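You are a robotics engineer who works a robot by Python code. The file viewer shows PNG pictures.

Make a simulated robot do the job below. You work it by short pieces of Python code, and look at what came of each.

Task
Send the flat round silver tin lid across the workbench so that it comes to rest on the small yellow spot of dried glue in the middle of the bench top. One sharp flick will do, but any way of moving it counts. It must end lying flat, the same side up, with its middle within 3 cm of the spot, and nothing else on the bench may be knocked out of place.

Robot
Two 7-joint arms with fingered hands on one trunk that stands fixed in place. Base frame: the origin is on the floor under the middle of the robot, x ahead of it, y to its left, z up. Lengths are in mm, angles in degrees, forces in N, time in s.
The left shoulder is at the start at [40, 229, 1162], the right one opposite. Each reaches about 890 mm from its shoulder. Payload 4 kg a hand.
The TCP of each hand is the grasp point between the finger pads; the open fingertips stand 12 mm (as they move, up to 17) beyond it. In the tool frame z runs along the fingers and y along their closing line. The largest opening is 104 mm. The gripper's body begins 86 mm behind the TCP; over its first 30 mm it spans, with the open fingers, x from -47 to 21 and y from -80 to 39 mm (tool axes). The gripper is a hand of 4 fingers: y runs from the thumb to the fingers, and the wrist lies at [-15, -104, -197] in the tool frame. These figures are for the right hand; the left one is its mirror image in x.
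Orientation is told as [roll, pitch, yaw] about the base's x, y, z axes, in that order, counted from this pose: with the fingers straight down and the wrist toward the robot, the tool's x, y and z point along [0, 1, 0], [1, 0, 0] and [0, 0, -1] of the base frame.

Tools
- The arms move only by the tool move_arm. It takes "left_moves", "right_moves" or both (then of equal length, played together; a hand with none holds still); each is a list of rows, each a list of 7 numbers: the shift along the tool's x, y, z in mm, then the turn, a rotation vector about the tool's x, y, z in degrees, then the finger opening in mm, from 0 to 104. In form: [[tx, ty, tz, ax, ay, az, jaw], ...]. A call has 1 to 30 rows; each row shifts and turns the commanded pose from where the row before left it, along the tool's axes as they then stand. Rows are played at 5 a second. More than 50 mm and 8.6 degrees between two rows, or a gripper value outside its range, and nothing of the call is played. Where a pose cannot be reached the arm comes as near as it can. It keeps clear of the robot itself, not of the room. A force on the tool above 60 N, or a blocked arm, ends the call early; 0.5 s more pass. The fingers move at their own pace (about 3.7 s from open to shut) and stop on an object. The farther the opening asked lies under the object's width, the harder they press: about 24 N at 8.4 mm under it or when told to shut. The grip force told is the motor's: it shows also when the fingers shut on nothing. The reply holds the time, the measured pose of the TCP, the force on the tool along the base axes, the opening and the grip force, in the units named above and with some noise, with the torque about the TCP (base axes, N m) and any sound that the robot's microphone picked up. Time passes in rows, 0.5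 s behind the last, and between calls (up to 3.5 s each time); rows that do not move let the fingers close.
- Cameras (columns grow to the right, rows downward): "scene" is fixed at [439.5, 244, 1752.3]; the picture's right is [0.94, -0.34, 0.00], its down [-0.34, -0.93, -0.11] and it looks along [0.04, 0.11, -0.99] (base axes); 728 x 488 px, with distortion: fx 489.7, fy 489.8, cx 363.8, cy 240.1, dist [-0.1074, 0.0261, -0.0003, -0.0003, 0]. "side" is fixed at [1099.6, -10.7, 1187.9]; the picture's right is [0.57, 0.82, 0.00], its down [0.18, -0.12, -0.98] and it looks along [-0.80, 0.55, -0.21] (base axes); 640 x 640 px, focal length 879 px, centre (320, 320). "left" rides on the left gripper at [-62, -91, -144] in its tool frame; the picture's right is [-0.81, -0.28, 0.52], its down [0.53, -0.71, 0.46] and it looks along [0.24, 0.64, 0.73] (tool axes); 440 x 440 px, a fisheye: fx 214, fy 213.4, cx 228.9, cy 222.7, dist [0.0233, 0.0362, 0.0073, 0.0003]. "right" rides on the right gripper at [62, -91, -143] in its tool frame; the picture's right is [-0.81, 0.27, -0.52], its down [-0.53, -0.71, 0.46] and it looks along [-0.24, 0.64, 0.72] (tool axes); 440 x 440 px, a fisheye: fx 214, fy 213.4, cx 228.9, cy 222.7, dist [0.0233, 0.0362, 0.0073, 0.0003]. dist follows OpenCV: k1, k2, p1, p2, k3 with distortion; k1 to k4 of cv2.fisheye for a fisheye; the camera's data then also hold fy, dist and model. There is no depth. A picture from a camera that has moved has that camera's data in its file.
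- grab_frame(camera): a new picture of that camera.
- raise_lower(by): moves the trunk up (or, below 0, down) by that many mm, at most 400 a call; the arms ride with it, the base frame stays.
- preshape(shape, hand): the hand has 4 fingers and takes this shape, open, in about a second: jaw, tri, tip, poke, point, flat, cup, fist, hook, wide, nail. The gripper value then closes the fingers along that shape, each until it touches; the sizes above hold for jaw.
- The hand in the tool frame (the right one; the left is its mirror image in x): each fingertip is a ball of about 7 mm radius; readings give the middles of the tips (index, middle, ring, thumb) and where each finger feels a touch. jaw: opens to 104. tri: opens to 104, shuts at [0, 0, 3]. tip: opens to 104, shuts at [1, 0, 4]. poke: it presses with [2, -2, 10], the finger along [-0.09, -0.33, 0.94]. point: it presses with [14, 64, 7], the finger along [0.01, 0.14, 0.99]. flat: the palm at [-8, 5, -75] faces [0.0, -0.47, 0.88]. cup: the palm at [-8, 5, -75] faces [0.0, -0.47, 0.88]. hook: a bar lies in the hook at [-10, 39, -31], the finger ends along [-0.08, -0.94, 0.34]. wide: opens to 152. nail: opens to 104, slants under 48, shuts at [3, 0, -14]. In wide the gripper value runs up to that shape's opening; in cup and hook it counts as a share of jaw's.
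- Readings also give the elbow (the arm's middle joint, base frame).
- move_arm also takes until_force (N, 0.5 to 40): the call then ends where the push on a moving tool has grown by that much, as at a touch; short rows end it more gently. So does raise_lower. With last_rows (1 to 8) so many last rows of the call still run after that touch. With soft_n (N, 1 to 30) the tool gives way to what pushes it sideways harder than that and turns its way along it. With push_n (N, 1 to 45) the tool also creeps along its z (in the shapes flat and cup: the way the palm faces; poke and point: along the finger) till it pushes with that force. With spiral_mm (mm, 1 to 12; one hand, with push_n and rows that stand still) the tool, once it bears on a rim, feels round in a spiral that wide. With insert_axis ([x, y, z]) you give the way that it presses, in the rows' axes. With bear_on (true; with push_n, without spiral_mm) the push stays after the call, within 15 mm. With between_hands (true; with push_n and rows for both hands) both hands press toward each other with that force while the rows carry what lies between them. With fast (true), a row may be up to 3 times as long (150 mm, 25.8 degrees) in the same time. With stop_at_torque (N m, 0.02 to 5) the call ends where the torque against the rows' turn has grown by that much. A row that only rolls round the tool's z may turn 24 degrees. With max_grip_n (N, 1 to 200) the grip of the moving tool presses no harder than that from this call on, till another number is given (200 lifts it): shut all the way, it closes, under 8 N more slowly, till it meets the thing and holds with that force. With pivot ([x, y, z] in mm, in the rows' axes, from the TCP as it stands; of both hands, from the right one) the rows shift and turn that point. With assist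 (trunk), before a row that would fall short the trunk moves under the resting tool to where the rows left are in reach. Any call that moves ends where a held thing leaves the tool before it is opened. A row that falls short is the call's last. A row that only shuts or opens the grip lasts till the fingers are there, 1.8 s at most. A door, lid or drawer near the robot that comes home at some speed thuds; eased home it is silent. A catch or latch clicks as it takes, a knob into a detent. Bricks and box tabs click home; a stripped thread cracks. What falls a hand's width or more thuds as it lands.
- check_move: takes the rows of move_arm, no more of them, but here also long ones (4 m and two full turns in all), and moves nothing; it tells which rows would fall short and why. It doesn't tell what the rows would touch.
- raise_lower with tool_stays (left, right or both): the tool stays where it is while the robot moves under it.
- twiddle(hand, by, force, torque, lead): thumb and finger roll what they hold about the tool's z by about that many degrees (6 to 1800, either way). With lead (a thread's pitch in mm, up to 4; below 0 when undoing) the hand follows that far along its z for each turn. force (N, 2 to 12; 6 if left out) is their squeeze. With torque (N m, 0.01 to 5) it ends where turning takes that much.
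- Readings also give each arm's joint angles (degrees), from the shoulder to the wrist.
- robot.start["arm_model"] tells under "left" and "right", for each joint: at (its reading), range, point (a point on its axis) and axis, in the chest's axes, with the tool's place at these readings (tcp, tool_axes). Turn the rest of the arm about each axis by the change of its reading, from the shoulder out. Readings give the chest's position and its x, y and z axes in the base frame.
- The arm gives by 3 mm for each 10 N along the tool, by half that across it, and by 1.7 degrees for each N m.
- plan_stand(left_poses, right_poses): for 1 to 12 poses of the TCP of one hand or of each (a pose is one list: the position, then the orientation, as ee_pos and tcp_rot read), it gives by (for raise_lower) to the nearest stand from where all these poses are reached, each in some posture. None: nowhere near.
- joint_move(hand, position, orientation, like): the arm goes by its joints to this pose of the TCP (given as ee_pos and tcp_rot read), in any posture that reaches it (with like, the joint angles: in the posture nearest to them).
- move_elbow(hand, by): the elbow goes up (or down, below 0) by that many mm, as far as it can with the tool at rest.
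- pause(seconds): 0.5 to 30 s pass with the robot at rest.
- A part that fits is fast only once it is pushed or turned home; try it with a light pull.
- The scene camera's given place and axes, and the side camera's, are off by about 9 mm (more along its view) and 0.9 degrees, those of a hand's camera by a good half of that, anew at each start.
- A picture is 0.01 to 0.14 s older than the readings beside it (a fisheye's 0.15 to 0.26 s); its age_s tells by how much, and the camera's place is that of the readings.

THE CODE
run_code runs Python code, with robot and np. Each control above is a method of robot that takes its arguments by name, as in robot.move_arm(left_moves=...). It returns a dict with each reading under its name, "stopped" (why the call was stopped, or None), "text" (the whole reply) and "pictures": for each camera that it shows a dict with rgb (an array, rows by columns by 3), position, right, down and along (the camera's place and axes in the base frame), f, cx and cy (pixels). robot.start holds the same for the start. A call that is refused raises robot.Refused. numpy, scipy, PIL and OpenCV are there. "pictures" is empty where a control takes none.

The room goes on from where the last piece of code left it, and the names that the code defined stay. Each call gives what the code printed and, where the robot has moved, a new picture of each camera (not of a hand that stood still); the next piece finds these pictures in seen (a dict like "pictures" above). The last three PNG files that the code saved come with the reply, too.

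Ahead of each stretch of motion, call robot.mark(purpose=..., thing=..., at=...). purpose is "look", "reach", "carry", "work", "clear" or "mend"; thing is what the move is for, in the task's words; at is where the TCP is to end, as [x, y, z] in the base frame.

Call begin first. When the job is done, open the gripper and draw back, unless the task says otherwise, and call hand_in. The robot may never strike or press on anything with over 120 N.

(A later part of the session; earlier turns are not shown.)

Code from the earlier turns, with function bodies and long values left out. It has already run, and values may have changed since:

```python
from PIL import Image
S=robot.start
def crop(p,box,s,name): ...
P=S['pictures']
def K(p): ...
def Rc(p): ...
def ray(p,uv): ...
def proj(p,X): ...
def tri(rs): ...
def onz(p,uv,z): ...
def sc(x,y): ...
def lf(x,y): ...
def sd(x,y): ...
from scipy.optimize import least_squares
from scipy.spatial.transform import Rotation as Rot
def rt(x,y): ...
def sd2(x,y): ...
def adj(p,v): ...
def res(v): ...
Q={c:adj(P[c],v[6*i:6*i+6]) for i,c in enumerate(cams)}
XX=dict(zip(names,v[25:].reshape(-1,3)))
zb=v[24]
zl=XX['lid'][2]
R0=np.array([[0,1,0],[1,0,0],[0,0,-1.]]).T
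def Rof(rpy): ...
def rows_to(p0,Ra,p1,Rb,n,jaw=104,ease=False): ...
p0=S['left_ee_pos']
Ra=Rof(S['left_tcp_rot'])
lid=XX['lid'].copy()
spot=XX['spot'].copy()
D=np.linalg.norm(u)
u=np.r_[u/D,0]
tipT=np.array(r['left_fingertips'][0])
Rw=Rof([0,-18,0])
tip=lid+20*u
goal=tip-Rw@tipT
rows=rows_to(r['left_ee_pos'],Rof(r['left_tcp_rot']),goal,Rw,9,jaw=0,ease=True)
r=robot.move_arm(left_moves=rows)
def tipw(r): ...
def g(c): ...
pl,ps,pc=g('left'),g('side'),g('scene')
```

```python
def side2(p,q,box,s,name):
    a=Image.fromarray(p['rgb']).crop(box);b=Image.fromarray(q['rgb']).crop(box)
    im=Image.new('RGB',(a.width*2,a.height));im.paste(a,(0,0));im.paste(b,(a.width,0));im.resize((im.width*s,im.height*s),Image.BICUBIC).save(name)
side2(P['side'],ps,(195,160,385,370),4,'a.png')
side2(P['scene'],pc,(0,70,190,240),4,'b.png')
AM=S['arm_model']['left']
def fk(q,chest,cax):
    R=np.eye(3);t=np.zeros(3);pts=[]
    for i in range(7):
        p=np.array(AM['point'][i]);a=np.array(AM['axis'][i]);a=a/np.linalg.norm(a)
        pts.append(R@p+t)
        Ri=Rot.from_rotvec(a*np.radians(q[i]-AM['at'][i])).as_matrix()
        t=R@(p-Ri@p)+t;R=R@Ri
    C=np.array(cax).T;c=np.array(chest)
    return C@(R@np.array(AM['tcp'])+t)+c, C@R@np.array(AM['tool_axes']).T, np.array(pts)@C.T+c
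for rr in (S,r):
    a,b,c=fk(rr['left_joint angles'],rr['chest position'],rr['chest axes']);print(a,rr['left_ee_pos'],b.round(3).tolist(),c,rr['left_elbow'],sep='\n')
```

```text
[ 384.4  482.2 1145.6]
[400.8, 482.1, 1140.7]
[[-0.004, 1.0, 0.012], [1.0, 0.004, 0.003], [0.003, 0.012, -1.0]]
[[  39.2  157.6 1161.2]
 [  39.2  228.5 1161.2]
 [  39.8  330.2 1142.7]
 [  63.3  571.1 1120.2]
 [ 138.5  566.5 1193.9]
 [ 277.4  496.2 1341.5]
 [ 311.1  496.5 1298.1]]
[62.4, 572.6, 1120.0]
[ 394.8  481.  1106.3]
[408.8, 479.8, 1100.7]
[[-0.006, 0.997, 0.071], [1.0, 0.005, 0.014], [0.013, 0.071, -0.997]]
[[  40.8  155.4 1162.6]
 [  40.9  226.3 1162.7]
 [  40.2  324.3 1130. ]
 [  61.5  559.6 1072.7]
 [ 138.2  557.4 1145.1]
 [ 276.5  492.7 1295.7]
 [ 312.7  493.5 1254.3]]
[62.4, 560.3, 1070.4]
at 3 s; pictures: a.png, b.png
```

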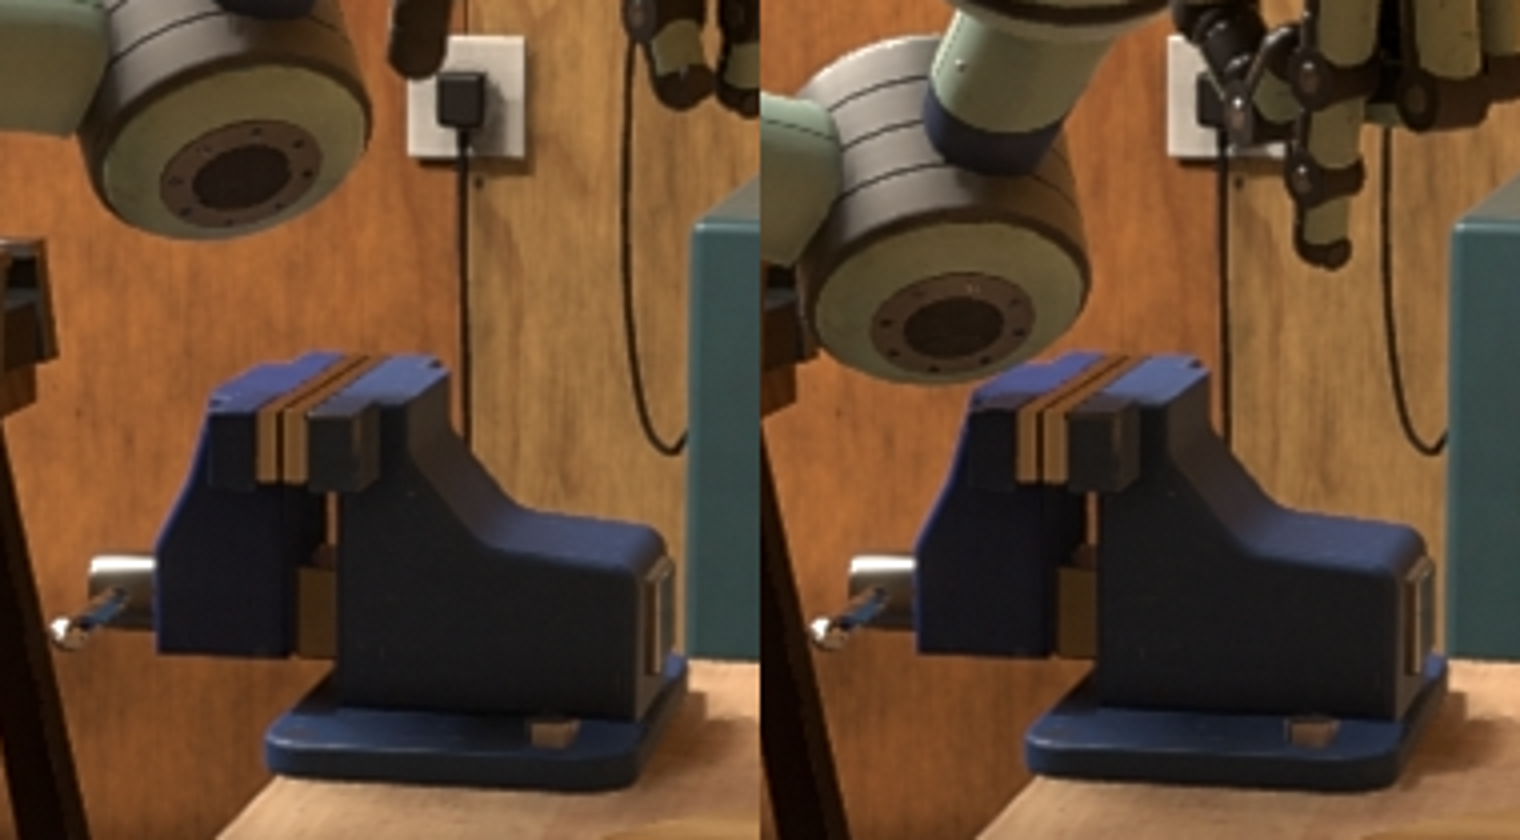

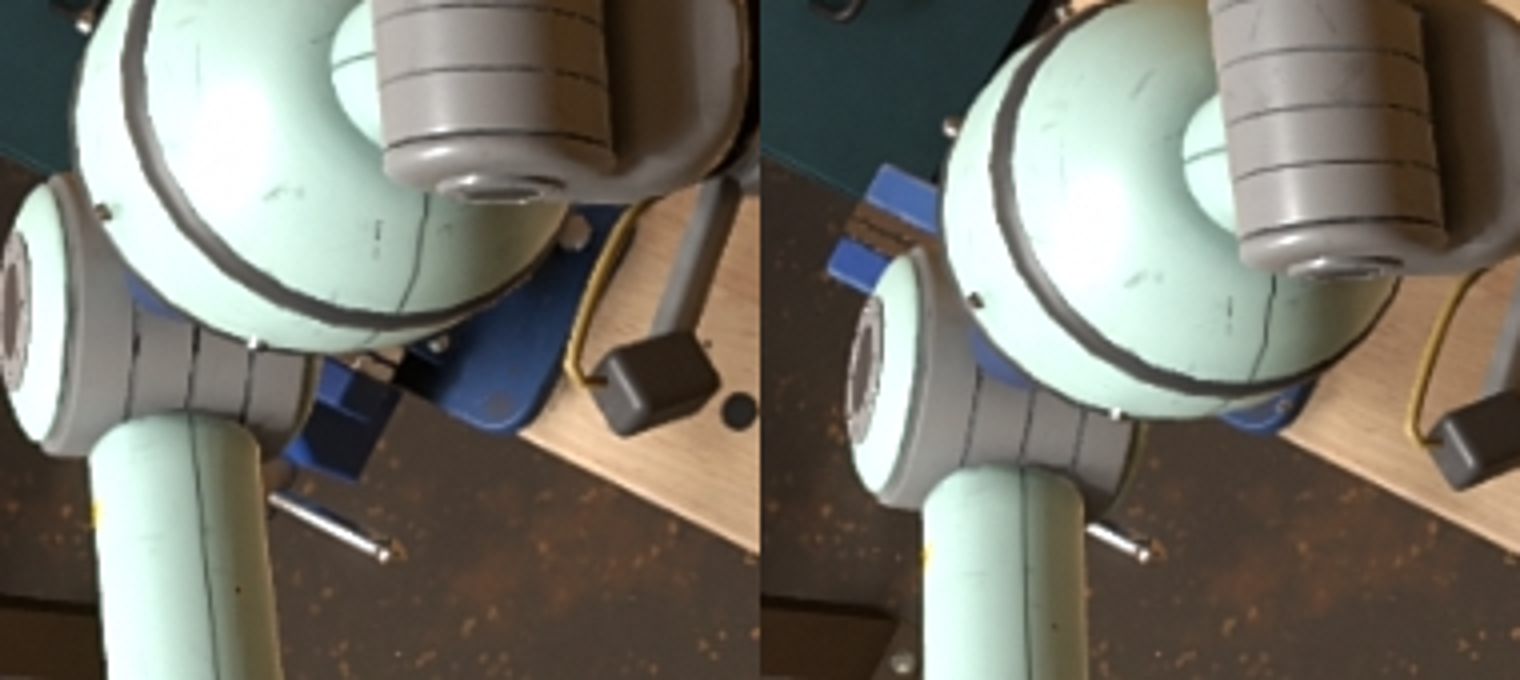

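```python
far,e=tri([ray(Q['scene'],(23.75,123.75)),ray(Q['side'],(288.25,248.75))]);print('jaw far',far,e)
near=onz(Q['side'],(265,263),far[2]);print('jaw near',near)
print('handle end',tri([ray(Q['scene'],(96,208)),ray(Q['side'],(212,318))]))
ax=(near-far)/np.linalg.norm(near-far);ay=np.array([-ax[1],ax[0],0]);vc=(near+far)/2;hl=np.linalg.norm(near-far)/2
def dvice(X):
    d=X-vc;a=d@ax;b=d@ay;z=X[...,2]
    def box(a0,a1,b0,b1,z1): return np.sqrt(np.maximum(0,np.maximum(a0-a,a-a1))**2+np.maximum(0,np.maximum(b0-b,b-b1))**2+np.maximum(0,z-z1)**2)
    return np.minimum(np.minimum(box(-hl,hl,-45,55,far[2]),box(-hl,hl+15,-90,140,far[2]-45)),box(-200,2000,0,700,zb))
def clear(pts):
    s,e,w=pts[1],pts[3],pts[5];t=np.linspace(0,1,15)[:,None]
    f5=pts[4]
    return min((dvice(s+(e-s)*t)-35).min(),dvice(e)-68,(dvice(e+(f5-e)*t)-40).min(),(dvice(f5+(w-f5)*t*.6)-75).min(),dvice(w)-60)
def jac(q,ch,cx):
    p,R,pts=fk(q,ch,cx);J=np.zeros((6,7));Je=np.zeros((3,7))
    for i in range(7):
        q2=np.array(q,float);q2[i]+=.01;p2,R2,pt2=fk(q2,ch,cx)
        J[:3,i]=(p2-p)/.01;J[3:,i]=Rot.from_matrix(R2@R.T).as_rotvec()*300/.01;Je[:,i]=(pt2[3]-pts[3])/.01
    return p,R,pts,J,Je
def sim(q,ch,cx,rows):
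    q=np.array(q,float);p,R,_=fk(q,ch,cx);out=[]
    for row in rows:
        dp=R@np.array(row[:3])/4;dR=Rot.from_rotvec(np.radians(row[3:6])/4).as_matrix()
        for k in range(4):
            p=p+dp;R=R@dR
            a,b,pts,J,_=jac(q,ch,cx)
            q+=np.linalg.pinv(J)@np.r_[p-a,Rot.from_matrix(R@b.T).as_rotvec()*300]
        pts=fk(q,ch,cx)[2];out.append((q.copy(),pts[3],clear(pts)))
    return out
def elb(q,ch,cx,by):
    q=np.array(q,float);p0_,R0_,pts=fk(q,ch,cx);z=pts[3,2]+by
    for k in range(400):
        a,b,pts,J,Je=jac(q,ch,cx)
        if pts[3,2]>=z:break
        n=np.linalg.svd(J)[2][-1];n*=np.sign(Je[2]@n);q+=n+np.linalg.pinv(J)@np.r_[p0_-a,Rot.from_matrix(R0_@b.T).as_rotvec()*300]
    return q
ch,cx=S['chest position'],S['chest axes']
o=sim([1.9,79.4,41.8,116.2,84.5,-98.8,19.3],ch,cx,rows[:3])
for a in o:print(a)
print('actual',r['left_joint angles'],clear(fk(r['left_joint angles'],r['chest position'],r['chest axes'])[2]))
for up,eb in((0,150),(0,230),(130,0)):
  q=elb(r['left_joint angles'],ch,cx,eb) if eb else r['left_joint angles']
  for rpy in([0,0,0],[0,-5,25],[0,-10,35]):
    c2=np.array(ch)+[0,0,up];Rb=Rof(rpy)
    rw=rows_to(np.array(r['left_ee_pos'])+[0,0,up],Rof(r['left_tcp_rot']),[467,476,894],Rb,8)+rows_to([467,476,894],Rb,[750,403,894],Rb,8)
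    o=sim(q,c2,cx,rw);print(up,eb,rpy,np.array([a[2] for a in o]).round(),'\n   ',o[7][0],o[7][1],o[-1][0],o[-1][1])
```

```text
jaw far [   5.   689.2 1007.8] [0.0, 0.0]
jaw near [ 102.3  590.3 1007.8]
handle end (array([ 50.8, 535.7, 929.9]), [0.2, 0.2])
(array([  1. ,  76.2,  41.9, 118. ,  81.6, -97.8,  18.8]), array([  63. ,  567.9, 1099.2]), np.float64(23.403940842476345))
(array([ -0.5,  71.9,  41.9, 120.3,  77.7, -96.1,  17.7]), array([  61.2,  562.2, 1073. ]), np.float64(-2.636476566240532))
(array([ -2.6,  66.8,  41.7, 122.5,  73. , -93.4,  16. ]), array([  56.7,  553.2, 1043.2]), np.float64(-29.998667346139833))
actual [-1.1, 71.4, 42.7, 120.8, 77.0, -96.3, 17.3] -2.844335029129809
0 150 [0, 0, 0] [153. 147. 136. 124. 111.  98.  84.  71.  68.  52.  47.  59.  84. 118.
 121. 125.] 
    [-130.6   85.9  116.8  113.8   68.1  -41.8   30.8] [  49.9  574.1 1170.2] [-108.1  140.6  119.5   50.    63.5  -56.5    7.3] [ 312.9  426.6 1087.3]
0 150 [0, -5, 25] [155. 149. 137. 124. 110.  96.  82.  69.  62.  46.  45.  60.  85. 113.
 112. 114.] 
    [-131.2   87.7  116.   122.2   41.   -56.8   73.8] [  58.1  573.9 1162.4] [-110.4  139.9  117.4   61.    39.7  -62.7   47.9] [ 307.3  429.8 1076.2]
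0 150 [0, -10, 35] [156. 149. 136. 122. 107.  92.  77.  66.  53.  42.  45.  63.  90. 106.
 105. 107.] 
    [-131.6   90.1  114.8  125.7   30.4  -67.2   88.6] [  68.8  573.  1152. ] [-111.4  140.7  115.7   64.5   29.   -67.5   63.5] [ 308.5  425.5 1070. ]
0 230 [0, 0, 0] [212. 198. 182. 165. 146. 127. 106.  84.  58.  19.  17.  44.  80.  87.
  92. 102.] 
    [-158.1   83.8  141.9  113.8   68.5  -38.6   32.8] [  54.6  573.  1187.4] [-114.6  144.7  138.2   50.    51.2  -62.5    2.8] [ 315.2  410.8 1060.1]
0 230 [0, -5, 25] [216. 204. 188. 169. 147. 123.  99.  75.  44.  12.  17.  46.  77.  76.
  80.  87.] 
    [-157.9   86.6  141.5  122.2   41.   -55.6   75.5] [  60.7  573.6 1171.6] [-118.2  144.4  135.9   61.    29.5  -67.4   40.3] [ 307.5  411.5 1042.2]
0 230 [0, -10, 35] [218. 206. 187. 165. 140. 114.  88.  65.  30.   8.  21.  51.  72.  70.
  73.  79.] 
    [-156.9   90.1  140.1  125.7   30.4  -67.3   88.5] [  68.8  573.  1151.6] [-119.3  145.1  133.5   64.5   19.3  -70.9   55.3] [ 306.8  407.6 1034.9]
130 0 [0, 0, 0] [ 97.  76.  60.  49.  41.  35.  31.  25.  25.  39.  66.  93.  98. 107.
 122. 144.] 
    [ -8.5  46.7  12.4 104.4  46.9 -62.4   2.4] [  34.3  483.8 1057.9] [ 56.7  22.2 -16.7  31.9  34.4 -50.6 -13.6] [ 324.6  350.5 1138.6]
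130 0 [0, -5, 25] [ 96.  73.  57.  46.  38.  34.  32.  26.  25.  41.  69.  72.  77.  86.
  99. 118.] 
    [ -9.8  40.8  10.5 111.9  20.5 -66.7  33.9] [  25.   457.8 1032.6] [ 48.9  20.1 -15.9  46.5   7.1 -53.9  27.6] [ 304.4  339.1 1098.6]
130 0 [0, -10, 35] [ 94.  70.  54.  43.  37.  37.  29.  31.  31.  47.  59.  59.  64.  73.
  85. 104.] 
    [ -9.9  36.7   8.6 114.4   6.5 -69.   45.3] [  21.8  438.2 1016.7] [ 46.4  17.7 -15.2  49.8  -7.  -55.5  43.4] [ 298.7  325.6 1084.2]
at 3 s; pictures: none, as the robot has not moved
```

```python
q=r['left_joint angles']
for up in(135,):
  for rpy in([0,0,30],[0,0,45],[0,0,60],[0,-10,60],[0,0,75],[0,-10,75],[10,0,30],[10,0,45],[15,-10,45],[15,-10,60],[0,10,30]):
    c2=np.array(ch)+[0,0,up];Rb=Rof(rpy)
    rw=rows_to(np.array(r['left_ee_pos'])+[0,0,up],Rof(r['left_tcp_rot']),[467,476,915],Rb,8)+rows_to([467,476,915],Rb,[467,476,894],Rb,1)+rows_to([467,476,894],Rb,[755,400,894],Rb,8)
    o=sim(q,c2,cx,rw);print(up,rpy,np.array([a[2] for a in o]).round().astype(int).tolist(),'finger',(Rb@[.09,-.33,.94]).round(2).tolist(),'\n   ',o[8][0],o[8][1],o[-1][0],o[-1][1])
```

```text
135 [0, 0, 30] [106, 87, 73, 61, 50, 40, 31, 28, 30, 33, 52, 82, 90, 96, 106, 121, 144] finger [-0.33, -0.09, -0.94] 
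    [ -6.3  45.9   4.8 109.6  22.5 -71.7  42.7] [  43.1  477.5 1056.1] [ 56.4  18.5 -21.3  34.1   9.  -54.5  32.4] [ 330.1  327.1 1137.1]
135 [0, 0, 45] [107, 90, 77, 66, 55, 41, 29, 26, 27, 38, 63, 90, 93, 99, 110, 128, 149] finger [-0.3, -0.17, -0.94] 
    [ -2.2  46.6  -1.4 109.9  15.3 -80.7  60.3] [  60.4  478.4 1058. ] [ 60.7  15.4 -25.4  26.6   1.3 -57.8  51.5] [ 345.2  307.5 1155.7]
135 [0, 0, 60] [108, 93, 83, 74, 62, 44, 31, 30, 30, 50, 80, 94, 99, 107, 120, 141, 166] finger [-0.24, -0.24, -0.94] 
    [  3.5  47.1  -8.2 108.3  11.6 -90.7  75.8] [  83.8  477.9 1060.7] [ 79.5   4.  -31.1 -15.7  -4.2 -44.9  69.1] [ 382.9  236.8 1258.9]
135 [0, -10, 60] [103, 85, 72, 60, 46, 31, 26, 32, 30, 49, 72, 72, 76, 84, 96, 115, 134] finger [-0.16, -0.1, -0.98] 
    [  0.1  42.   -7.8 111.1  -3.9 -89.3  76. ] [  69.8  456.  1037.5] [ 61.   10.7 -27.8  22.8 -16.6 -61.7  76.3] [ 350.6  278.3 1154.2]
135 [0, 0, 75] [110, 97, 91, 86, 72, 50, 38, 42, 41, 68, 98, 100, 107, 117, 134, 152, 165] finger [-0.17, -0.3, -0.94] 
    [  10.    46.6  -14.4  105.1   10.5 -100.5   89.4] [ 110.1  473.7 1062.8] [ 66.9  10.2 -32.9  16.6  -3.8 -71.9  81.6] [ 363.7  273.1 1185.2]
135 [0, -10, 75] [106, 90, 82, 74, 57, 37, 32, 46, 47, 75, 79, 82, 88, 99, 115, 131, 312] finger [-0.13, -0.13, -0.98] 
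    [   8.5   42.7  -16.3  106.6   -4.  -101.8   89.3] [ 106.2  456.  1044.5] [ 120.4  -27.1  -39.1 -119.8  -23.1   -2.8  109.3] [ 284.5   54.6 1467.1]
135 [10, 0, 30] [109, 95, 85, 77, 68, 54, 38, 28, 26, 36, 62, 95, 99, 105, 115, 132, 151] finger [-0.41, 0.05, -0.91] 
    [ -0.5  50.7  -6.6 109.8  16.5 -78.4  47.6] [  67.4  492.9 1074.9] [ 62.5  14.8 -29.   23.5   3.3 -54.7  35. ] [ 350.2  302.  1163.9]
135 [10, 0, 45] [111, 100, 93, 89, 81, 62, 43, 34, 32, 51, 81, 102, 106, 113, 126, 143, 120] finger [-0.41, -0.06, -0.91] 
    [  6.3  51.1 -14.2 107.7  13.5 -88.6  62.9] [  93.   491.7 1078.3] [ 36.5  31.7 -31.   90.7   2.4 -99.2  51.7] [ 239.5  395.9 1069.3]
135 [15, -10, 45] [109, 95, 87, 82, 71, 49, 33, 32, 32, 53, 83, 83, 87, 94, 106, 120, 137] finger [-0.35, 0.11, -0.93] 
    [  5.2  47.6 -17.7 109.7  -2.3 -90.9  64.8] [  89.8  476.9 1060.8] [ 71.5   4.  -35.9  -1.6 -15.7 -50.7  64. ] [ 374.1  234.9 1209.9]
135 [15, -10, 60] [112, 103, 102, 107, 89, 60, 47, 53, 52, 81, 92, 94, 100, 111, 121, 134, 103] finger [-0.37, 0.02, -0.93] 
    [  14.7   47.1  -26.2  104.2   -0.6 -102.9   76.7] [ 127.6  471.7 1066.7] [-553.4  512.5   38.9 1680.8   44.6 -921.9 -123.5] [-56.5 370.9 995.8]
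135 [0, 10, 30] [111, 98, 88, 80, 72, 59, 45, 33, 30, 40, 65, 99, 116, 123, 135, 157, 159] finger [-0.47, -0.17, -0.87] 
    [  1.   52.8  -2.4 103.8  34.9 -76.5  43.5] [  73.3  502.2 1087.4] [ 57.1  21.4 -27.8  38.6  19.5 -66.8  30.8] [ 327.5  341.1 1141.8]
at 3 s; pictures: none, as the robot has not moved
```

```python
p=r['left_ee_pos']
robot.mark(purpose="mend",thing="tin lid",at=[p[0],p[1],p[2]+135])
r=robot.raise_lower(by=135); print(r['text'])
tipT=np.array(r['left_fingertips'][0]); Rw=Rof([0,5,35])
tip=lid+20*u; tip[2]=zb+8+20
goal=tip-Rw@tipT; print(goal)
rows=rows_to(r['left_ee_pos'],Rof(r['left_tcp_rot']),goal,Rw,12,jaw=0)
print(robot.check_move(left_moves=rows)['text'])
for a in sim(r['left_joint angles'],r['chest position'],r['chest axes'],rows):print(a)
```

```text
time: 5.0
left_ee_pos: [408.6, 483.4, 1233.4]
left_tcp_rot: [0.6, -3.2, 0.3]
left_force: [0.4, 0.3, 0.8]
left_wrist_torque: [0.01, 0.0, -0.01]
left_opening: 0.0
left_grip_force: 0.0
left_shape: poke
left_fingertips: [[-3.0, -0.1, 3.1], [9.4, -4.2, -47.0], [25.0, -6.3, -54.8], [-5.5, -3.2, -40.7]]
left_joint angles: [-1.2, 71.1, 43.0, 121.0, 77.0, -96.7, 17.3]
left_elbow: [57.9, 562.3, 1203.9]
right_ee_pos: [449.3, 61.6, 1194.8]
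right_tcp_rot: [-0.1, 0.0, -0.1]
right_force: [-0.5, 0.1, 0.6]
right_wrist_torque: [-0.05, 0.0, 0.0]
right_opening: 103.6
right_grip_force: 0.1
right_shape: jaw
right_fingertips: [[5.6, 57.1, 2.5], [-10.8, 58.7, 4.3], [-27.9, 58.8, 1.1], [-0.4, -58.6, 2.0]]
right_joint angles: [102.3, 11.2, -83.7, 114.4, -112.6, 100.9, -80.4]
right_elbow: [373.8, -266.1, 1370.0]
the left forearm leant on something, up to 14 N
trunk travel left (down, up): [-503.0, 4.0]
chest position: [17.8, -0.7, 1296.9]
chest axes: [[0.9999, -0.0001, -0.0136], [0.0001, 1.0, -0.0003], [0.0136, 0.0003, 0.9999]]
stops so far: 1
[464.8 476.5 914.6]
every row is in reach
left fingertips at the last pose, as now bent (base frame): [[466.0, 474.0, 914.0], [459.0, 484.0, 964.0], [448.0, 495.0, 972.0], [468.0, 472.0, 958.0]]
(array([ -3.2,  68.8,  41.4, 122.6,  72.7, -95.5,  19.7]), array([  59. ,  556.5, 1190. ]), np.float64(114.45090303396441))
(array([ -5.2,  66.8,  39.3, 123.8,  68.4, -94. ,  22.2]), array([  55. ,  552.3, 1177.2]), np.float64(102.17000183735965))
(array([ -6.9,  65.1,  36.8, 124.5,  64.1, -92.3,  24.8]), array([  51. ,  548.2, 1166.3]), np.float64(91.98686591996116))
(array([ -8.3,  63.6,  33.7, 124.8,  59.8, -90.4,  27.7]), array([  47.4,  544.3, 1157. ]), np.float64(83.61186437008172))
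(array([ -9.2,  62.4,  30.2, 124.6,  55.6, -88.5,  30.7]), array([  44.9,  540.6, 1148.9]), np.float64(76.52229523552384))
(array([ -9.6,  61.4,  26.2, 123.9,  51.4, -86.7,  33.9]), array([  43.7,  536.9, 1141.4]), np.float64(69.99858312671469))
(array([ -9.3,  60.3,  21.9, 122.8,  47.2, -85.1,  37.1]), array([  44. ,  532.9, 1133.7]), np.float64(63.219944581854804))
(array([ -8.4,  59. ,  17.4, 121.2,  43.1, -83.8,  40.1]), array([  46.,  528., 1125.]), np.float64(55.56870809784732))
(array([ -7.1,  57.4,  12.9, 119.1,  39.1, -82.8,  42.9]), array([  49.3,  521.8, 1114.7]), np.float64(47.0666705154709))
(array([ -5.5,  55.4,   8.8, 116.7,  35.2, -81.9,  45.3]), array([  53.6,  514.1, 1103. ]), np.float64(38.539426356041716))
(array([ -3.9,  53.1,   5.1, 113.8,  31.4, -81.2,  47.5]), array([  58.6,  505. , 1090.6]), np.float64(31.419768947349368))
(array([ -2.2,  50.5,   1.9, 110.5,  27.7, -80.3,  49.5]), array([  64.2,  494.7, 1077.9]), np.float64(27.204838818368444))
at 5 s; pictures: scene, right, left, side
```

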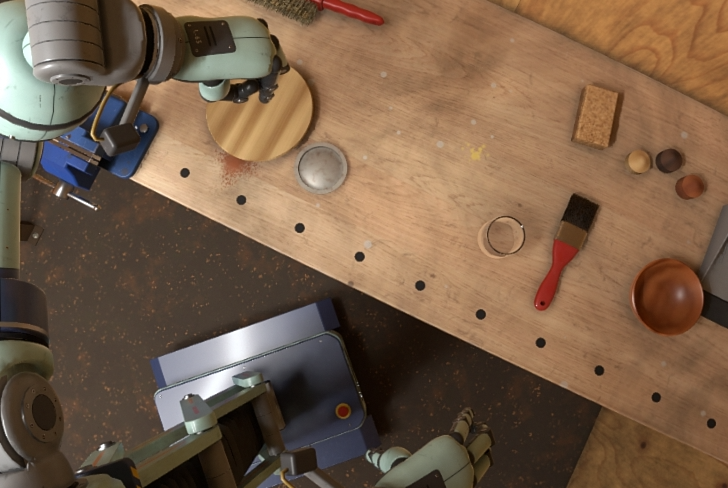

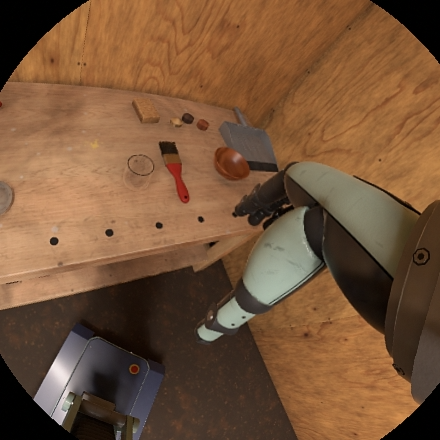

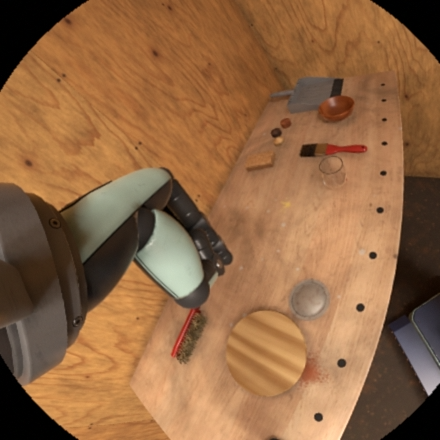

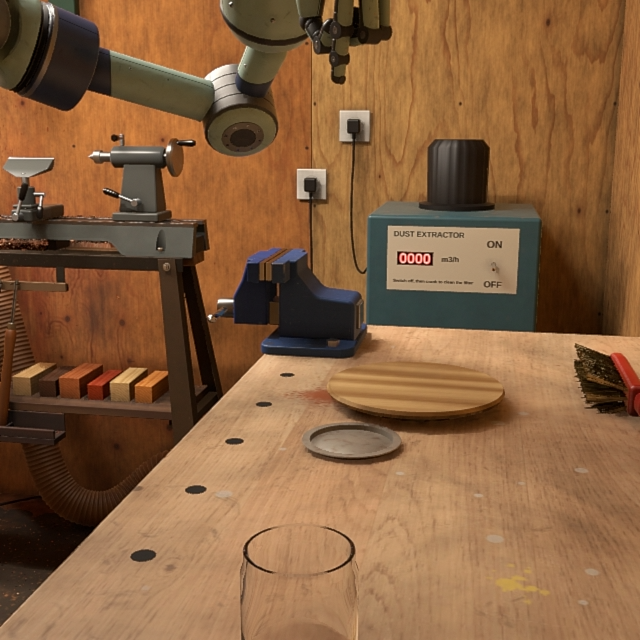

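```python
def clr(r): return clear(fk(r['left_joint angles'],r['chest position'],r['chest axes'])[2])
def brief(r): print('\n'.join(l for l in r['text'].split('\n') if not l.startswith(('right_','chest axes'))),'\n tip',tipw(r),'clear',clr(r))
robot.mark(purpose="reach",thing="tin lid",at=[float(goal[0]),float(goal[1]),float(goal[2]-20)])
r=robot.move_arm(left_moves=rows[:8]); brief(r)
rest=rows_to(r['left_ee_pos'],Rof(r['left_tcp_rot']),goal-[0,0,20],Rw,5,jaw=0)
pred=[a[2] for a in sim(r['left_joint angles'],r['chest position'],r['chest axes'],rest)];print(pred)
if r['stopped'] is None and clr(r)>45 and min(pred)>20:
    r=robot.move_arm(left_moves=rows[8:]); brief(r)
pl,ps,pc=g('left'),g('side'),g('scene')
crop(ps,(260,340,460,480),5,'a.png'); crop(pl,(140,140,360,360),4,'b.png')
print(proj(Q['side'],tipw(r)),proj(pl,tipw(r)),proj(pl,lid))
```

```text
time: 7.8
left_ee_pos: [443.9, 479.8, 1023.7]
left_tcp_rot: [-0.5, 2.3, 23.3]
left_force: [-0.2, -0.8, 0.4]
left_wrist_torque: [0.01, -0.01, -0.02]
left_opening: 0.0
left_grip_force: 0.0
left_shape: poke
left_fingertips: [[-3.0, -0.1, 3.1], [9.4, -4.2, -47.0], [25.0, -6.3, -54.8], [-5.5, -3.2, -40.7]]
left_joint angles: [-10.5, 62.1, 17.6, 121.2, 45.0, -81.5, 42.2]
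left_elbow: [41.0, 539.1, 1142.5]
left joints allow a turn about the tool's z of: [210.0, -120.0]
trunk travel left (down, up): [-503.0, 4.0]
chest position: [17.0, 0.9, 1297.7]
stops so far: 1 
 tip [ 444.9  476.9 1020.6] clear 70.79587991578839
[np.float64(61.98562346329223), np.float64(51.86112214679419), np.float64(41.75437114501359), np.float64(33.21881564358027), np.float64(27.655737831751026)]
time: 9.0
left_ee_pos: [466.5, 475.5, 914.7]
left_tcp_rot: [-0.2, 4.8, 34.9]
left_force: [0.7, -0.2, 0.0]
left_wrist_torque: [-0.02, 0.03, -0.01]
left_opening: 0.0
left_grip_force: 0.1
left_shape: poke
left_fingertips: [[-3.0, -0.1, 3.1], [9.4, -4.2, -47.0], [25.0, -6.3, -54.8], [-5.5, -3.2, -40.7]]
left_joint angles: [-2.5, 53.8, -0.4, 110.6, 29.3, -78.4, 52.6]
left_elbow: [61.0, 507.5, 1090.8]
left joints allow a turn about the tool's z of: [200.0, -50.0]
trunk travel left (down, up): [-503.0, 4.0]
chest position: [17.4, 1.0, 1297.7]
stops so far: 1 
 tip [467.9 472.8 911.6] clear 31.784090638356204
[[359.3 423.9]] [[233.9 260.2]] [[235.6 287.3]]
at 9 s; pictures: scene, left, side, a.png, b.png
```

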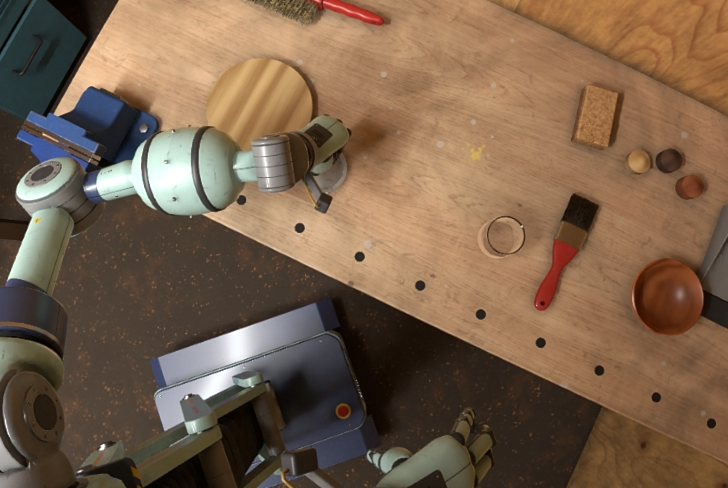

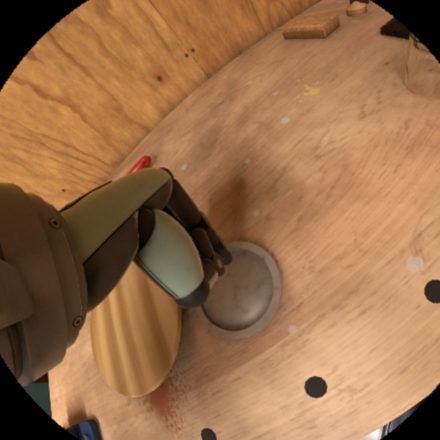

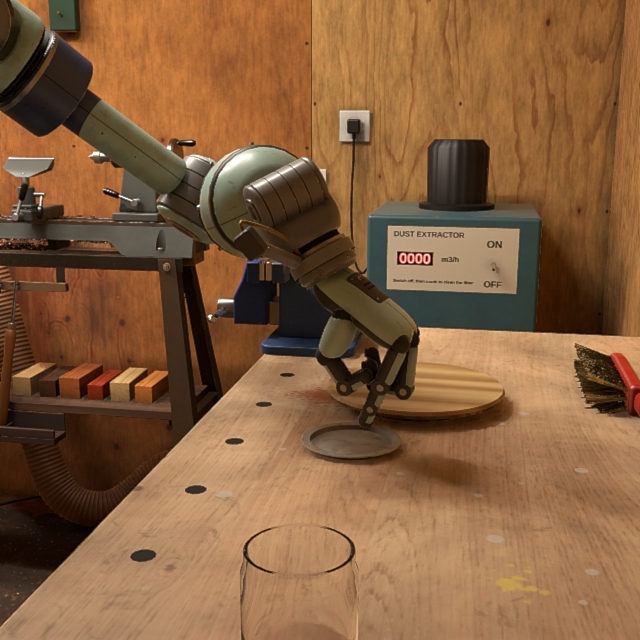

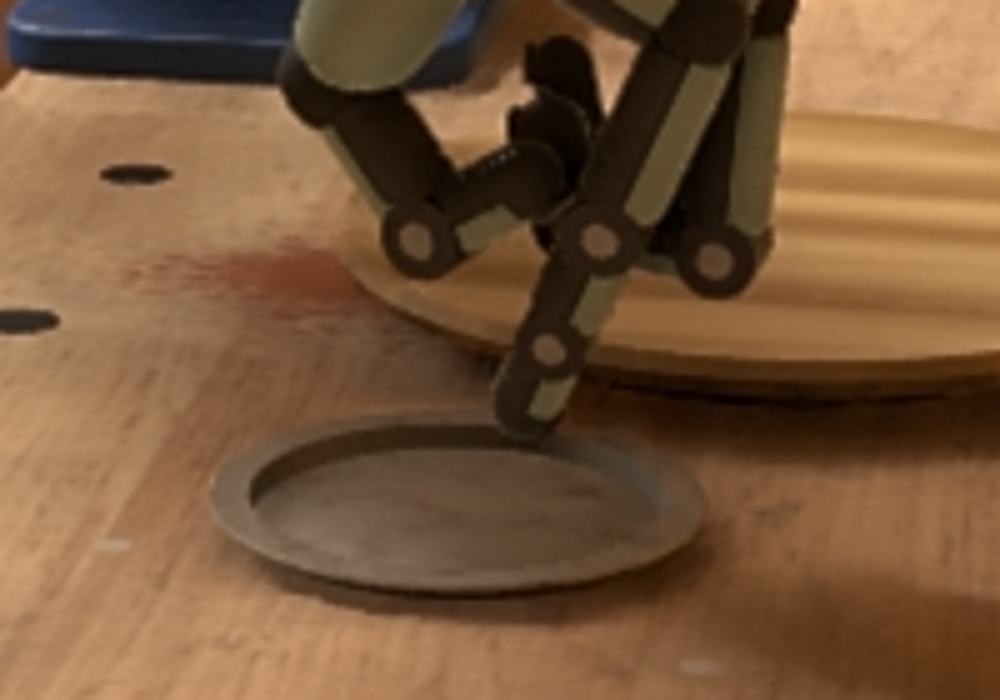

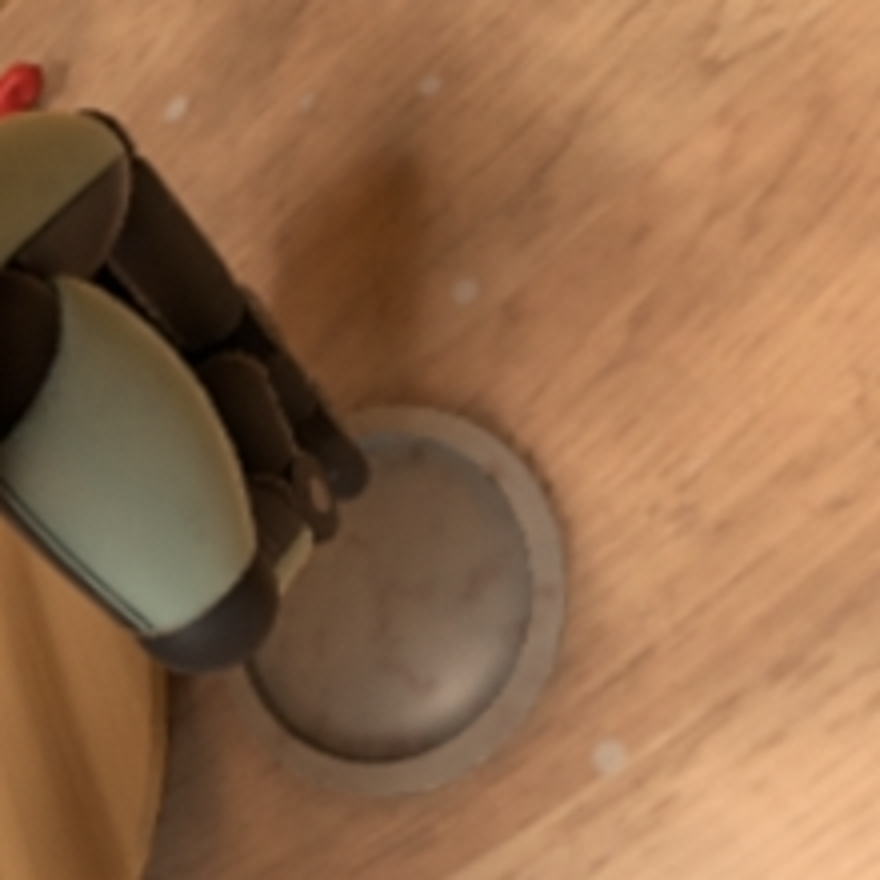

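```python
def lf2(x,y): return (140+(x+.5)/4-.5,140+(y+.5)/4-.5)
def circ(Pn):
    A=np.c_[2*Pn[:,:2],np.ones(len(Pn))];s=np.linalg.lstsq(A,(Pn[:,:2]**2).sum(1),rcond=None)[0];return s[:2],np.sqrt(s[2]+s[0]**2+s[1]**2)
obs={'w2':lf2(464,291),'w3':lf2(609,757),'spot':(313,91),'w1':(285,120),'h1':(315.5,387),'w4':(275,92)}
oo=least_squares(lambda v:np.r_[v[:3]/4,v[3:]/.5,np.concatenate([proj(adj(pl,v),XX[n])[0]-uv for n,uv in obs.items()])],np.zeros(6));ql=adj(pl,oo.x);print(oo.x,oo.cost)
print('lid by hand cam',circ(np.array([onz(ql,lf2(*a),zl+1) for a in[(400,405),(520,455),(566,580),(530,710),(400,793),(280,765)]])))
tv,e=tri([ray(ql,lf2(347,476)),ray(Q['side'],(365.3,420.5))]);print('tip seen',tv,e,tipw(r))
sh=np.clip((lid+20*u-tv)[:2],-9,9);print(sh)
Rn=Rw
mv=lambda d:[*map(float,Rn.T@np.array(d,float)),0,0,0,0]
rows=[mv([sh[0]/3,sh[1]/3,-4])]*3+[mv([0,0,-2.5])]*8
r=robot.move_arm(left_moves=rows,until_force=2.5); brief(r)
pl,ps,pc=g('left'),g('side'),g('scene')
crop(ps,(260,340,460,480),5,'a.png'); crop(pl,(140,140,360,360),4,'b.png')
```

```text
[ 0.6 -4.7  3.3 -0.1  0.1 -0.2] 1.9131692870996773
lid by hand cam (array([446.5, 478.2]), np.float64(48.162602783626035))
tip seen [470.  477.2 914. ] [1.2, 1.2] [467.9 472.8 911.6]
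[-3.7 -3.4]
time: 11.2
left_ee_pos: [461.0, 473.2, 896.7]
left_tcp_rot: [-0.2, 4.8, 34.9]
left_force: [-0.2, -0.5, 0.7]
left_wrist_torque: [0.0, 0.02, -0.01]
left_opening: 0.0
left_grip_force: 0.0
left_shape: poke
left_fingertips: [[-1.7, 0.2, 3.2], [9.4, -4.2, -47.0], [25.0, -6.3, -54.8], [-5.5, -3.2, -40.7]]
left_joint angles: [-4.0, 52.5, -1.1, 110.1, 27.3, -76.4, 53.1]
left_elbow: [54.5, 502.9, 1082.5]
left joints allow a turn about the tool's z of: [200.0, -60.0]
trunk travel left (down, up): [-503.0, 4.0]
chest position: [17.2, 0.9, 1297.7]
stops so far: 1
stopped in row 8 (left hand): the force on the tool changed by as much as was asked; the commanded pose now lies on the row's line, as far along as the tool got 
 tip [461.9 471.8 893.5] clear 29.32267175524565
at 11 s; pictures: scene, left, side, a.png, b.png
```

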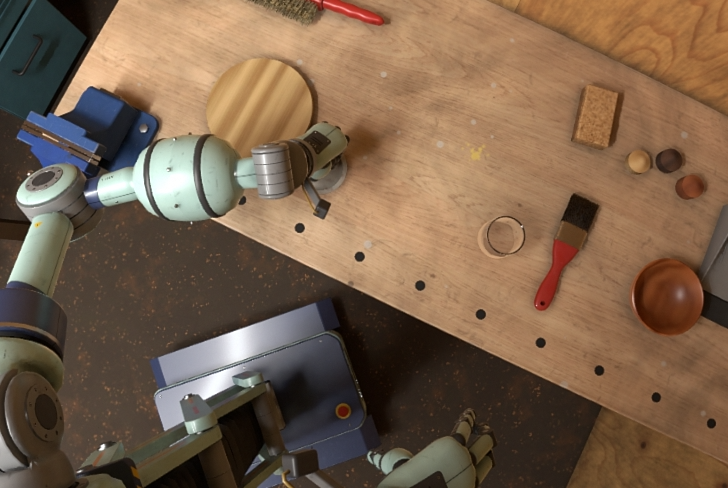

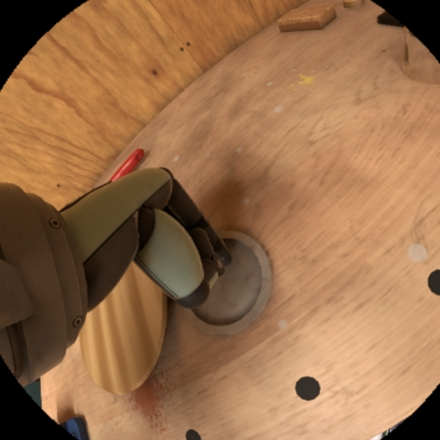

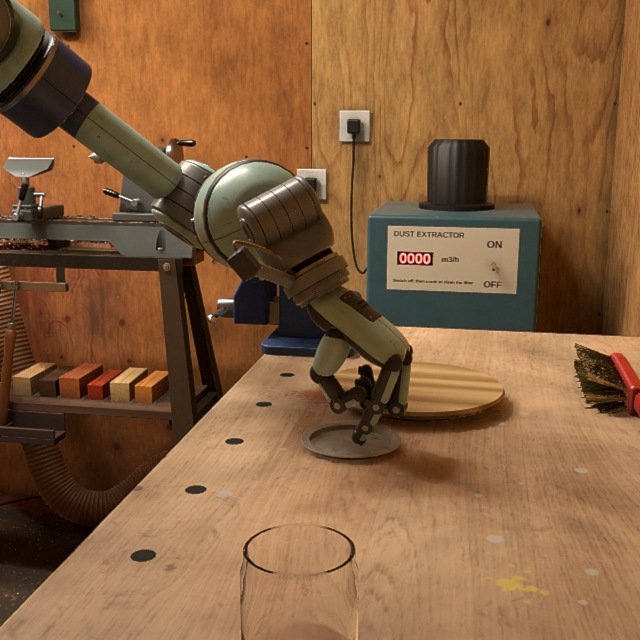

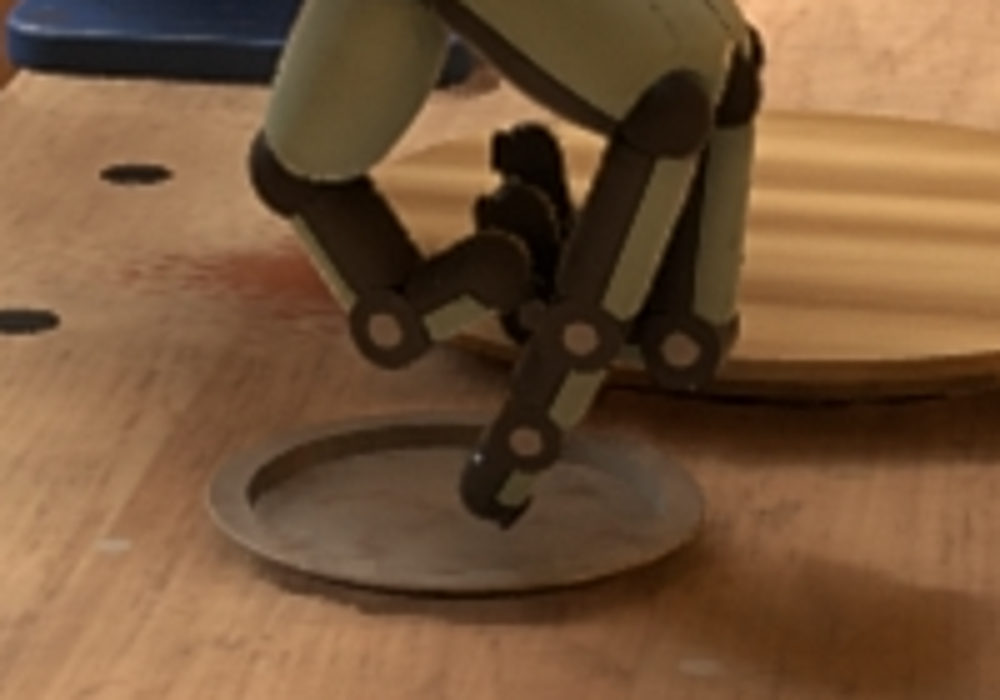

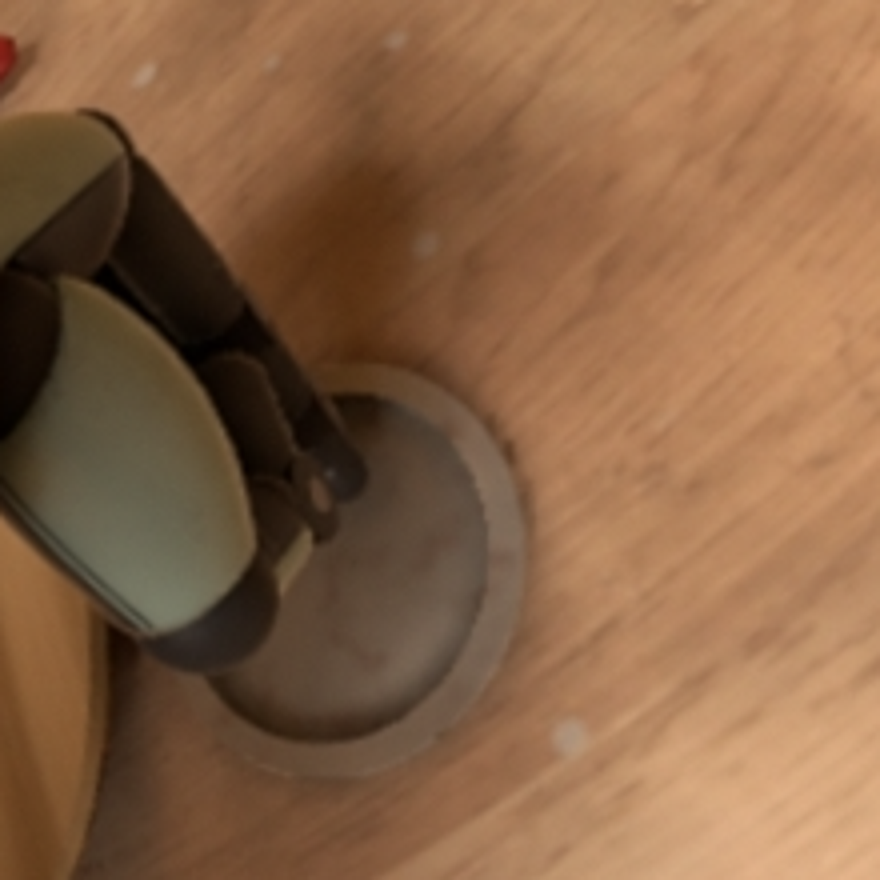

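```python
pst=np.array(r['left_ee_pos'])
c=robot.check_move(left_moves=[mv(u*31)]*10)['text'];print(c)
print([round(a[2]) for a in sim(r['left_joint angles'],r['chest position'],r['chest axes'],[mv(u*31)]*10)])
if c.startswith('every row'):
    robot.mark(purpose="work",thing="tin lid",at=[float(a) for a in pst+u*D])
    steps=[0,0,3,7]+[12]*16+[8,4]
    r=robot.move_arm(left_moves=[mv(u*s) for s in steps],push_n=3); brief(r)
    pl,ps,pc=g('left'),g('side'),g('scene')
    crop(ps,(360,460,580,620),5,'a.png'); crop(pl,(140,140,360,360),4,'b.png')
```

```text
left hand would fall short: row 10 (row 10: the arm is stretched; short by 20.0 mm and 0.0 degrees; the last pose is in reach with the trunk moved by -100.0 mm; with assist the robot looks for a place from which the rows are in reach)
left fingertips at the last pose, as now bent (base frame): [[762.0, 394.0, 896.0], [756.0, 403.0, 946.0], [745.0, 415.0, 954.0], [765.0, 391.0, 940.0]]
[30, 44, 67, 95, 110, 114, 121, 132, 149, 169]
at 11 s; pictures: scene, side
```

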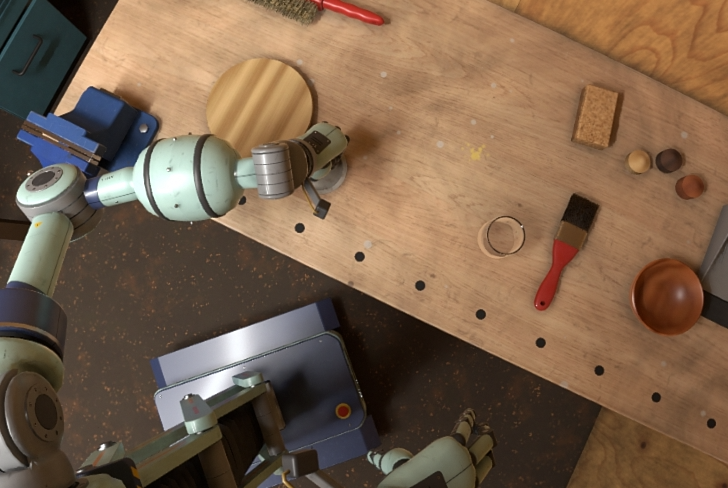

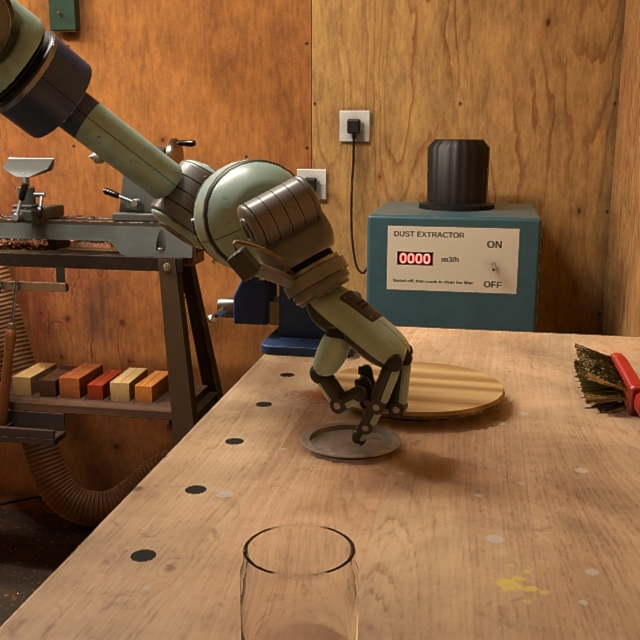

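```python
Re=Rof([0,-8,20]); rv=Rot.from_matrix(Rw.T@Re).as_rotvec(); tT=np.array([-1.7,0.2,3.2])
def slide_rows(steps):
    rows=[];s=0;R=Rw;p=-Rw@tT
    for st in steps:
        s+=st;Rn_=Rw@Rot.from_rotvec(rv*np.clip((s-34)/180,0,1)).as_matrix();pn=u*s-Rn_@tT
        rows.append([*map(float,R.T@(pn-p)),*map(float,np.degrees(Rot.from_matrix(R.T@Rn_).as_rotvec())),0]);p,R=pn,Rn_
    return rows
steps=[0,0,3,7]+[12]*16+[8,4]
full=slide_rows(steps+[25]*4)
c=robot.check_move(left_moves=full)['text'];print(c)
o=sim(r['left_joint angles'],r['chest position'],r['chest axes'],full);cl=[round(a[2]) for a in o];print(cl,o[-1][0])
if c.startswith('every row') and min(cl)>22:
    robot.mark(purpose="work",thing="tin lid",at=[float(a) for a in pst+u*D])
    r=robot.move_arm(left_moves=slide_rows(steps),push_n=3); brief(r)
    pl,ps,pc=g('left'),g('side'),g('scene')
    crop(ps,(360,460,580,620),5,'a.png'); crop(pl,(140,140,360,360),4,'b.png')
```

```text
every row is in reach
left fingertips at the last pose, as now bent (base frame): [[765.0, 393.0, 896.0], [751.0, 400.0, 945.0], [742.0, 414.0, 952.0], [758.0, 386.0, 939.0]]
[29, 29, 29, 28, 28, 31, 34, 38, 42, 48, 54, 61, 68, 75, 83, 91, 100, 100, 99, 99, 99, 100, 103, 109, 117, 129] [ 50.1  23.4 -26.8  46.2  14.8 -47.9  29.2]
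time: 16.0
left_ee_pos: [661.6, 417.3, 889.8]
left_tcp_rot: [0.0, -8.1, 20.1]
left_force: [-2.8, -0.2, 7.0]
left_wrist_torque: [0.0, -0.03, 0.04]
left_opening: 0.0
left_grip_force: 0.0
left_shape: poke
left_fingertips: [[-1.8, 2.5, 2.9], [9.4, -4.2, -47.0], [25.0, -6.3, -54.8], [-5.5, -3.2, -40.7]]
left_touch: [[-5.2, 5.8, 11.2], -, -, -]
left_joint angles: [29.3, 35.5, -20.9, 78.2, 16.2, -57.9, 35.5]
left_elbow: [204.7, 420.5, 1060.3]
left joints allow a turn about the tool's z of: [80.0, -90.0]
trunk travel left (down, up): [-503.0, 4.0]
chest position: [16.6, -1.1, 1296.5]
stops so far: 1 
 tip [664.9 416.6 887.3] clear 92.17505192073077
at 16 s; pictures: scene, left, side, a.png, b.png
```

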